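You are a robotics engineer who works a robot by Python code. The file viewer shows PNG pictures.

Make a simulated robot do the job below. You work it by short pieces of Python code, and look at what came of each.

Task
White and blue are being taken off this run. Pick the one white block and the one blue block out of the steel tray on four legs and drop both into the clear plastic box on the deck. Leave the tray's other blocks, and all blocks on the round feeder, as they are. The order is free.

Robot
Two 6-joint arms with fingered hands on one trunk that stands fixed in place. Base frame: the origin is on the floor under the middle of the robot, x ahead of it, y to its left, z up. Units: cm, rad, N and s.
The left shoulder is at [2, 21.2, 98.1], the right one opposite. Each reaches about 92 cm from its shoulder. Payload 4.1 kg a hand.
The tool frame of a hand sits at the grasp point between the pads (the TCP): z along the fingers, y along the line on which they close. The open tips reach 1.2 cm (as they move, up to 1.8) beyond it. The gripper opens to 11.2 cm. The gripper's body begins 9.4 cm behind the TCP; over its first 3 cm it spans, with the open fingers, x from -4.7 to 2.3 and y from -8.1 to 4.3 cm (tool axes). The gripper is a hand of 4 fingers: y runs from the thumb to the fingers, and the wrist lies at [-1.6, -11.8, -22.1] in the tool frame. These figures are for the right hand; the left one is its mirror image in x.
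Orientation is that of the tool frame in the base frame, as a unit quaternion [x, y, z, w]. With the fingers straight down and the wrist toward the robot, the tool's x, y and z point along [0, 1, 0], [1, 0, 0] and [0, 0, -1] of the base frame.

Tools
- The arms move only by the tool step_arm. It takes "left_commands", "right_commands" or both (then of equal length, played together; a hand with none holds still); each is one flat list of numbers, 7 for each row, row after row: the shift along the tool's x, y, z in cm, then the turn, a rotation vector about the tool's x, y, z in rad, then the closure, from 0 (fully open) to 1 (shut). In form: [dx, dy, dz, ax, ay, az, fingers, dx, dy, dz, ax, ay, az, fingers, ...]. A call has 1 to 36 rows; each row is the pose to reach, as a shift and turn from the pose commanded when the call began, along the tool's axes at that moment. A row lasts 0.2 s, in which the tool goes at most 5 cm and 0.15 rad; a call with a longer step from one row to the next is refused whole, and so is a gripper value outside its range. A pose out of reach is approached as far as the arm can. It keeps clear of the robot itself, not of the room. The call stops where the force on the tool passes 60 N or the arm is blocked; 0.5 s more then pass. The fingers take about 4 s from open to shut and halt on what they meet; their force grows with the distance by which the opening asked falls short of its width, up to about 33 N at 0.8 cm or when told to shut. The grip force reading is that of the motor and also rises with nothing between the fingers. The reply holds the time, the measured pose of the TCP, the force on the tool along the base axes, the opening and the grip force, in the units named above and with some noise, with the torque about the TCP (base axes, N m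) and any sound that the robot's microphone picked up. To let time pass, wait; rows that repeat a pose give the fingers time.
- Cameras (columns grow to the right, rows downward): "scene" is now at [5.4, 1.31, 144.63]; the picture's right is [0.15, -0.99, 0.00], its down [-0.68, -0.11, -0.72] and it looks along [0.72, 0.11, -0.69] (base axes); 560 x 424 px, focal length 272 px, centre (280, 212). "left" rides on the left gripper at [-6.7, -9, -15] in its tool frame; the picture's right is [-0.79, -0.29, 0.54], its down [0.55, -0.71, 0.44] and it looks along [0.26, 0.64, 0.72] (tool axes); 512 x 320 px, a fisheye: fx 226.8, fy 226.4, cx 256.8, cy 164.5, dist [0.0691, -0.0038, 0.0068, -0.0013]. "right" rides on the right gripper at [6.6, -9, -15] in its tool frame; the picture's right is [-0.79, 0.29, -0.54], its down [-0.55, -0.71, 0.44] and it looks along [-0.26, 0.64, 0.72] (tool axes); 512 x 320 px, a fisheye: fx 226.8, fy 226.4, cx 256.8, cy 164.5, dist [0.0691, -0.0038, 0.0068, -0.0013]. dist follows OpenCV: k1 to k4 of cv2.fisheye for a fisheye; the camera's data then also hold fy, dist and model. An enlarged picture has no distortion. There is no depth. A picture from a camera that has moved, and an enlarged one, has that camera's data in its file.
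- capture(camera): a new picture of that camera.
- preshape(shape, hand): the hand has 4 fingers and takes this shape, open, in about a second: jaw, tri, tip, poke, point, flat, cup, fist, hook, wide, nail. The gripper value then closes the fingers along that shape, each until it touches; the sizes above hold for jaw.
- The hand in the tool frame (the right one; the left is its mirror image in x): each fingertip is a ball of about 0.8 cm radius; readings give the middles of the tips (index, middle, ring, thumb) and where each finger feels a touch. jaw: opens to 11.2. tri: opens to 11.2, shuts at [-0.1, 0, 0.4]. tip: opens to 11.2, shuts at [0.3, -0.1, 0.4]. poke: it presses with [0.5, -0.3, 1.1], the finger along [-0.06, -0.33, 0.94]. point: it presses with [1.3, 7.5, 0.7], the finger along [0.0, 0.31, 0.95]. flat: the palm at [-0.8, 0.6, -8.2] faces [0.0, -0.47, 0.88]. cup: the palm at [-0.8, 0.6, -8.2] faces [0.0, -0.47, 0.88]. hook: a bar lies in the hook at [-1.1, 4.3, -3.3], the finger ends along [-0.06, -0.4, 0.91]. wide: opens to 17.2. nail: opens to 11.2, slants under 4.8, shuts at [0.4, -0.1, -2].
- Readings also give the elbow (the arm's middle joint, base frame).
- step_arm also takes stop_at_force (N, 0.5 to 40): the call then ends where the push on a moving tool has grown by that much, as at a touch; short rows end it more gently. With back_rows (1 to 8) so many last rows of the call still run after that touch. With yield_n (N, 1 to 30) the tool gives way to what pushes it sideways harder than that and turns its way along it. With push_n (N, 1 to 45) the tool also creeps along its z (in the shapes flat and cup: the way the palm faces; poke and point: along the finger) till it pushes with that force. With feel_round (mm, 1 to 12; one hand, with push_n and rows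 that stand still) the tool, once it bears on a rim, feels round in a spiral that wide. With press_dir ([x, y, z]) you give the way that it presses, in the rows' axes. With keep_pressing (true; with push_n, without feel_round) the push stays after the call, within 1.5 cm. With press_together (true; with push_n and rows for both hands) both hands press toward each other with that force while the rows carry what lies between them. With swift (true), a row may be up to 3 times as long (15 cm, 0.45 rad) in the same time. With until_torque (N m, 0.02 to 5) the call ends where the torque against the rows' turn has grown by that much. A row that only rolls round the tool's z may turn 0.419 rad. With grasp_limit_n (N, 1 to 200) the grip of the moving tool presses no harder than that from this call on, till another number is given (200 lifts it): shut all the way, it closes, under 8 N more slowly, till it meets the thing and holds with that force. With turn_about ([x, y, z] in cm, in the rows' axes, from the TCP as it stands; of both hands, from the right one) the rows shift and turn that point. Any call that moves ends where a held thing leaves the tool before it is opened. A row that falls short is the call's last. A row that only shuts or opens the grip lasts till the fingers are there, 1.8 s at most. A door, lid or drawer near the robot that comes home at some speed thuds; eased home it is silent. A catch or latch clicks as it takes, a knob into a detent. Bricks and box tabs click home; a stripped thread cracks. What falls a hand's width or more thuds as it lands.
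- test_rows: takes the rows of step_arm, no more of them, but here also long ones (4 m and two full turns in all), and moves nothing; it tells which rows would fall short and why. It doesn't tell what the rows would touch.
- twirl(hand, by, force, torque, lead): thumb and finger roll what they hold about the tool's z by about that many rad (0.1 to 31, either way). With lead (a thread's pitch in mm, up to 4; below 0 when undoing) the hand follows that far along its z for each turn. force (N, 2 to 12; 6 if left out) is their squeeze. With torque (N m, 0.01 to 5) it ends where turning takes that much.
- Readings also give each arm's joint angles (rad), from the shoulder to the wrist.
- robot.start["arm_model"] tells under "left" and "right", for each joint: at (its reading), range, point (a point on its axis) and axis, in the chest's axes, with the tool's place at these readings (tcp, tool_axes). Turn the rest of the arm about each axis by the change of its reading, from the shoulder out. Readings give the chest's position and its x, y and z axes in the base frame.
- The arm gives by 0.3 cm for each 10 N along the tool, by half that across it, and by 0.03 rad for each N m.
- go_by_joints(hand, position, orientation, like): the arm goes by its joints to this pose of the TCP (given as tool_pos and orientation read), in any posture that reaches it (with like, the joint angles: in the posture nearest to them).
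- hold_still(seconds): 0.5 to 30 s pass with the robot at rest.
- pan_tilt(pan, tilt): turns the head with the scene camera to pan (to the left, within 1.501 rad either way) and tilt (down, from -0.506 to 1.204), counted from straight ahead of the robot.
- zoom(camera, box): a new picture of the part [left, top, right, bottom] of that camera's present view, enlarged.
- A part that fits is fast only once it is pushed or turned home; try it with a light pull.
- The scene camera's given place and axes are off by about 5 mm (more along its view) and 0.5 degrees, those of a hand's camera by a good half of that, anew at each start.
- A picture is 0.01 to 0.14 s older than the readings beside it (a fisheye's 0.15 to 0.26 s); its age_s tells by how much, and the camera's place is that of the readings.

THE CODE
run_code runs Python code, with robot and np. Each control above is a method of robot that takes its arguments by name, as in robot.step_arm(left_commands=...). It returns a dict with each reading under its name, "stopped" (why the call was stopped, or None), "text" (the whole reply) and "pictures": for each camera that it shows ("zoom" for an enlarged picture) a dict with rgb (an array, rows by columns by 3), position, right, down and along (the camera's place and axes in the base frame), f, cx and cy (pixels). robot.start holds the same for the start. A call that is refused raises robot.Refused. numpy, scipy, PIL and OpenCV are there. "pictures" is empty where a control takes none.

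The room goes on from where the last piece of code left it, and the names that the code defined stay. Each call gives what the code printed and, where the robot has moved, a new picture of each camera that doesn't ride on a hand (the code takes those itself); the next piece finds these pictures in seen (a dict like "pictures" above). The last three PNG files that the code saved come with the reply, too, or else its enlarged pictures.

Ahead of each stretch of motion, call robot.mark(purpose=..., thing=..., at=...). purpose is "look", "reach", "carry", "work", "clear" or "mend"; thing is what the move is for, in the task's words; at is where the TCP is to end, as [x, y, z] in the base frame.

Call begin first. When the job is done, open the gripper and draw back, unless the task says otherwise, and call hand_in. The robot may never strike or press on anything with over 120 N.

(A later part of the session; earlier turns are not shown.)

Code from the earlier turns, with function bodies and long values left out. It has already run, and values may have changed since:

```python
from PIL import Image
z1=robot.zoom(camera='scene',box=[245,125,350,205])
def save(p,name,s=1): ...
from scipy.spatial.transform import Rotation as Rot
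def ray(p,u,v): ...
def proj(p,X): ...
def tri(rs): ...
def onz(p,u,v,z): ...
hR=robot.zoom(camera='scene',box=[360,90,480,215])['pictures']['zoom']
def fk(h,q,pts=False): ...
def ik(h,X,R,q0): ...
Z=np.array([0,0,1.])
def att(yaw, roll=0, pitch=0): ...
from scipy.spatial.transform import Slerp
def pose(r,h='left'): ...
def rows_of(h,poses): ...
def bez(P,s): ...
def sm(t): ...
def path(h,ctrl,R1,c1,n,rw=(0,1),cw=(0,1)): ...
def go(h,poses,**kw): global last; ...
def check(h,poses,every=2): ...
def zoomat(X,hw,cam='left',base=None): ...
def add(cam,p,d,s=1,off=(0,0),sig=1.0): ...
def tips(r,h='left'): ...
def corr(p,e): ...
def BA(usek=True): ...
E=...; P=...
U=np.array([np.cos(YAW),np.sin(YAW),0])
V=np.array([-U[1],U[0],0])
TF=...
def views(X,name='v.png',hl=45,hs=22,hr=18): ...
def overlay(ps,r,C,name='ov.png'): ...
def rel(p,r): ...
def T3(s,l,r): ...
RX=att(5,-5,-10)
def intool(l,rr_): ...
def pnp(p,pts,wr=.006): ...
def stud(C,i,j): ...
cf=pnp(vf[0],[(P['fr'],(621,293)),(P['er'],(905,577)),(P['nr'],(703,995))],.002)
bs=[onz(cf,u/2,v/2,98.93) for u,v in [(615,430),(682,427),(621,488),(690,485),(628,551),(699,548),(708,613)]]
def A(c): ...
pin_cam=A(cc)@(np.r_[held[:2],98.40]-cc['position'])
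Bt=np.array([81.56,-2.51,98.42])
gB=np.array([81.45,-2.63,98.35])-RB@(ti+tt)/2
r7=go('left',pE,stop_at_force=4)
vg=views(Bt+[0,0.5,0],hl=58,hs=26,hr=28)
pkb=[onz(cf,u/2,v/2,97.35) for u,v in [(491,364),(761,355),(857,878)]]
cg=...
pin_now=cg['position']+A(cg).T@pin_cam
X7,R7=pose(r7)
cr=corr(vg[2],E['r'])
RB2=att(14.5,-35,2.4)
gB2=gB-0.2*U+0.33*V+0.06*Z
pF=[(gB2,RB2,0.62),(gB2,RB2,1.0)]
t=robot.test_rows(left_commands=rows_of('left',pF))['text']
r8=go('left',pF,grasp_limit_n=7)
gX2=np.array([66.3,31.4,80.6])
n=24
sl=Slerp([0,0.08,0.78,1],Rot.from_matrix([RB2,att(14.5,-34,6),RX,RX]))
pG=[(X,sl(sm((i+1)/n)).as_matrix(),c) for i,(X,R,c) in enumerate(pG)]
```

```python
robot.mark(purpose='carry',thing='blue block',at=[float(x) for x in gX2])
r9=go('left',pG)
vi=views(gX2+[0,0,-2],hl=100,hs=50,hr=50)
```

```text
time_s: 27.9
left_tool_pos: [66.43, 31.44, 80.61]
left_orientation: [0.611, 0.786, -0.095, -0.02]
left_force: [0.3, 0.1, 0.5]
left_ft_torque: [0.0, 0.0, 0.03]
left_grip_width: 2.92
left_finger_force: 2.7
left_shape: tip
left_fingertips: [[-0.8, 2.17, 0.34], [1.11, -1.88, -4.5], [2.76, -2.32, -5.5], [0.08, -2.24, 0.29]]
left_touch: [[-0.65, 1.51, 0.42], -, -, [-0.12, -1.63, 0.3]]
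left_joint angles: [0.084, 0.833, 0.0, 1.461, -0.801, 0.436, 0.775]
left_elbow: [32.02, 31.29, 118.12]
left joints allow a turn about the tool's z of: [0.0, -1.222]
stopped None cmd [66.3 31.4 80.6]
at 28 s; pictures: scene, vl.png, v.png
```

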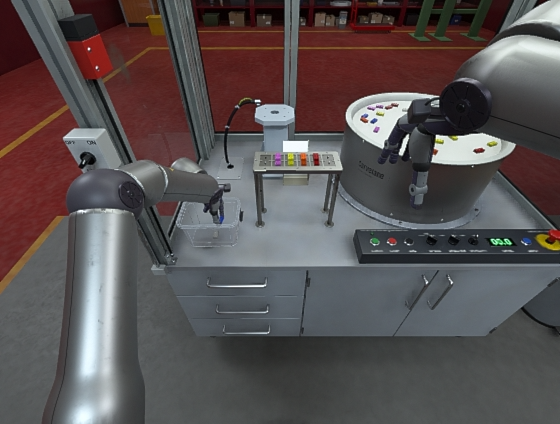

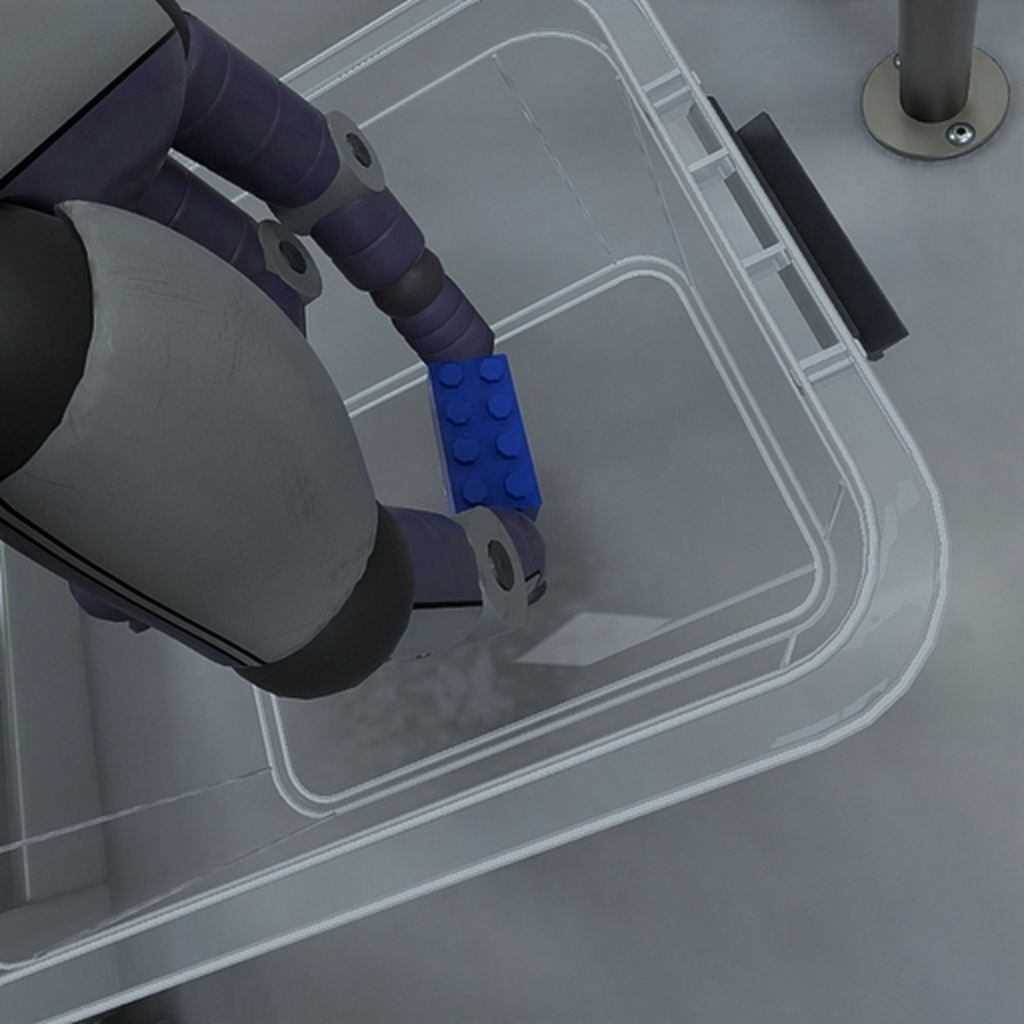

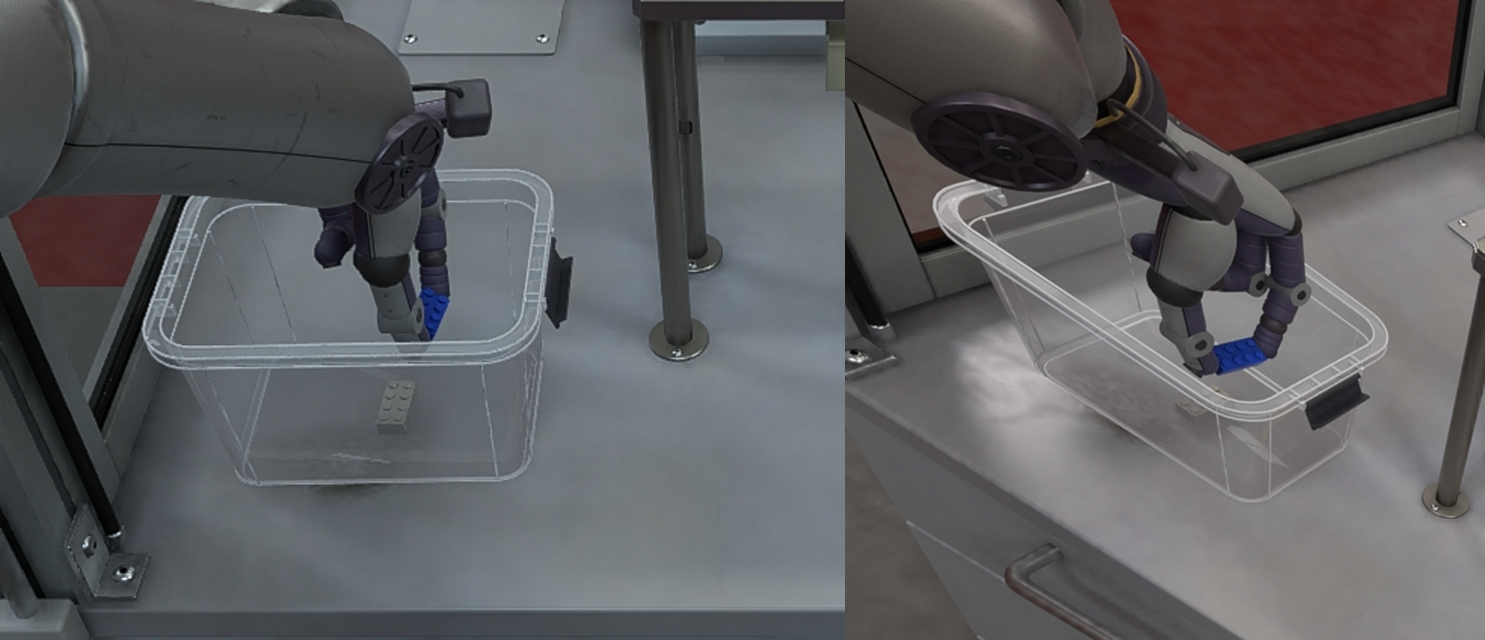

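```python
end=np.array([49,28,108.])
robot.mark(purpose='clear',thing='blue block',at=[float(x) for x in end])
r10=go('left',[(gX2,RX,0.58)])
pH=path('left',[[66.3,31.4,94],[62,30.5,103],end],att(3,0,-8),0.0,15,rw=(0.3,1),cw=(0.3,1))
t=robot.test_rows(left_commands=rows_of('left',pH))['text'];print(t)
assert t.startswith('every row') and 'left_touch' not in r10['text']
r11=go('left',pH)
f1=robot.zoom(camera='scene',box=[245,125,350,205])['pictures']['zoom']
f2=zoomat([66,33,77],50,'left');f3=zoomat([66,33,77],45,'right')
f4=robot.zoom(camera='scene',box=[360,90,480,215])['pictures']['zoom']
Image.fromarray(np.hstack([z1['pictures']['zoom']['rgb'],f1['rgb']])).save('f1.png')
Image.fromarray(np.hstack([f2['rgb'],f3['rgb']])).save('f2.png')
Image.fromarray(np.hstack([hR['rgb'],f4['rgb']])).save('f3.png')
```

```text
time_s: 29.5
left_tool_pos: [66.42, 31.45, 80.62]
left_orientation: [0.611, 0.786, -0.095, -0.02]
left_force: [-0.4, 0.5, 0.0]
left_mean force: [-0.14, 0.17, -0.08]
left_ft_torque: [0.01, -0.01, -0.02]
left_grip_width: 4.67
left_finger_force: 0.1
left_shape: tip
left_fingertips: [[-0.92, 2.97, 0.55], [1.16, -1.61, -3.43], [2.77, -2.07, -4.61], [0.0, -3.17, 0.39]]
left_joint angles: [0.084, 0.833, 0.0, 1.461, -0.801, 0.436, 0.775]
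left_elbow: [32.02, 31.29, 118.12]
left joints allow a turn about the tool's z of: [0.0, -1.222]
stopped None cmd [66.3 31.4 80.6]
every row is in reach
left fingertips at the last pose, as now bent (base frame): [[52.0, 27.7, 107.1], [47.7, 28.8, 111.7], [47.1, 30.3, 112.9], [45.9, 27.3, 108.1]]
time_s: 32.8
left_tool_pos: [48.98, 27.95, 108.06]
left_orientation: [0.63, 0.774, -0.053, -0.043]
left_force: [0.6, 0.7, 0.5]
left_ft_torque: [0.01, -0.01, -0.02]
left_grip_width: 10.73
left_finger_force: 0.1
left_shape: tip
left_fingertips: [[-1.12, 6.32, 0.36], [1.12, -1.48, -3.48], [2.77, -2.07, -4.61], [0.01, -6.45, 0.25]]
left_joint angles: [-0.264, 0.152, 0.0, 1.77, -0.686, 0.918, 0.719]
left_elbow: [10.84, 31.16, 132.95]
left joints allow a turn about the tool's z of: [1.745, -1.571]
stopped None cmd [ 49.  28. 108.]
at 33 s; pictures: scene, f1.png, f2.png, f3.png
```

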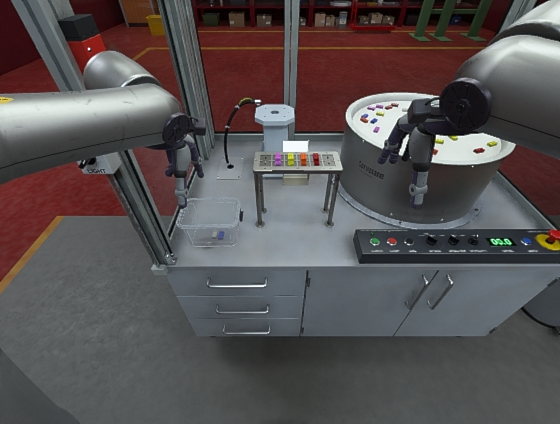

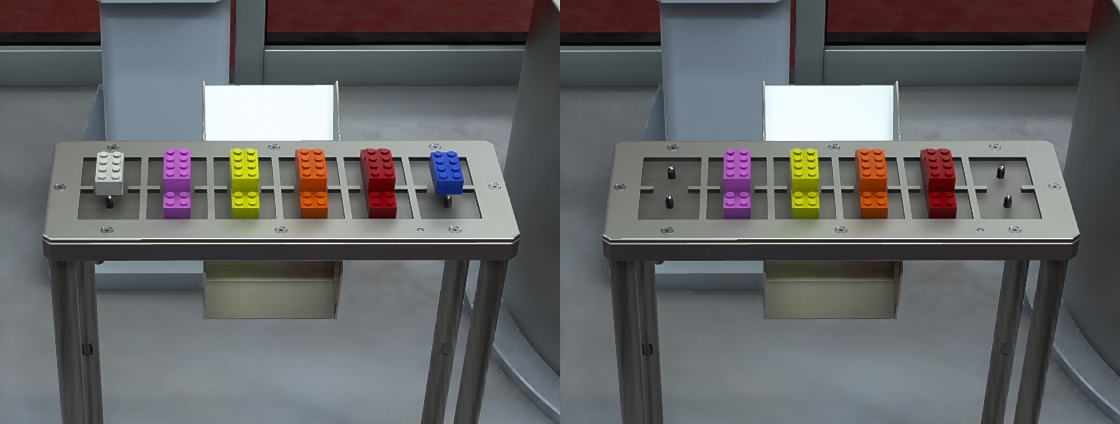

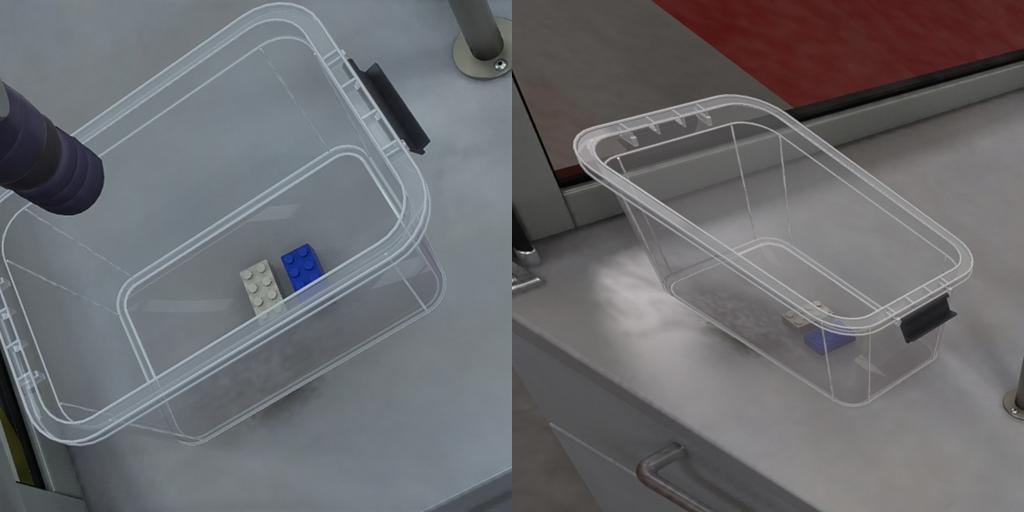

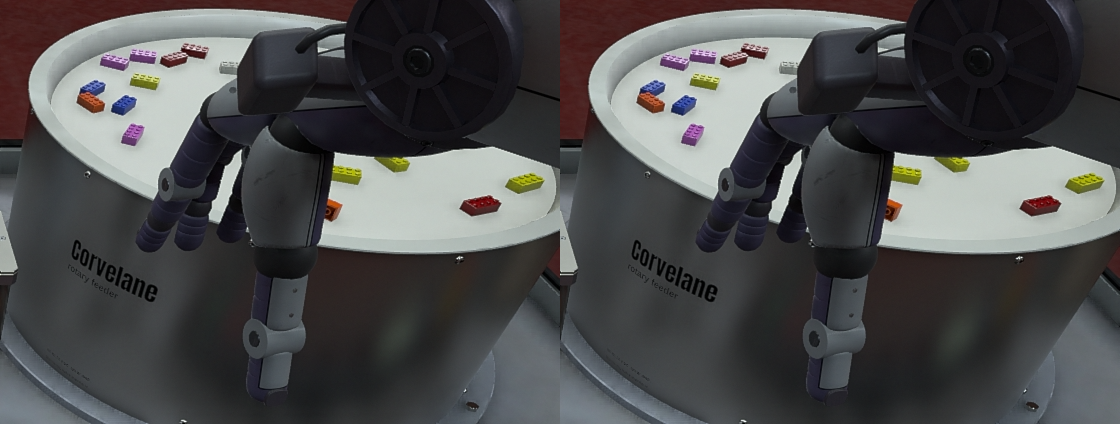

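Request:
hand_in()

```text
Handed in.
```

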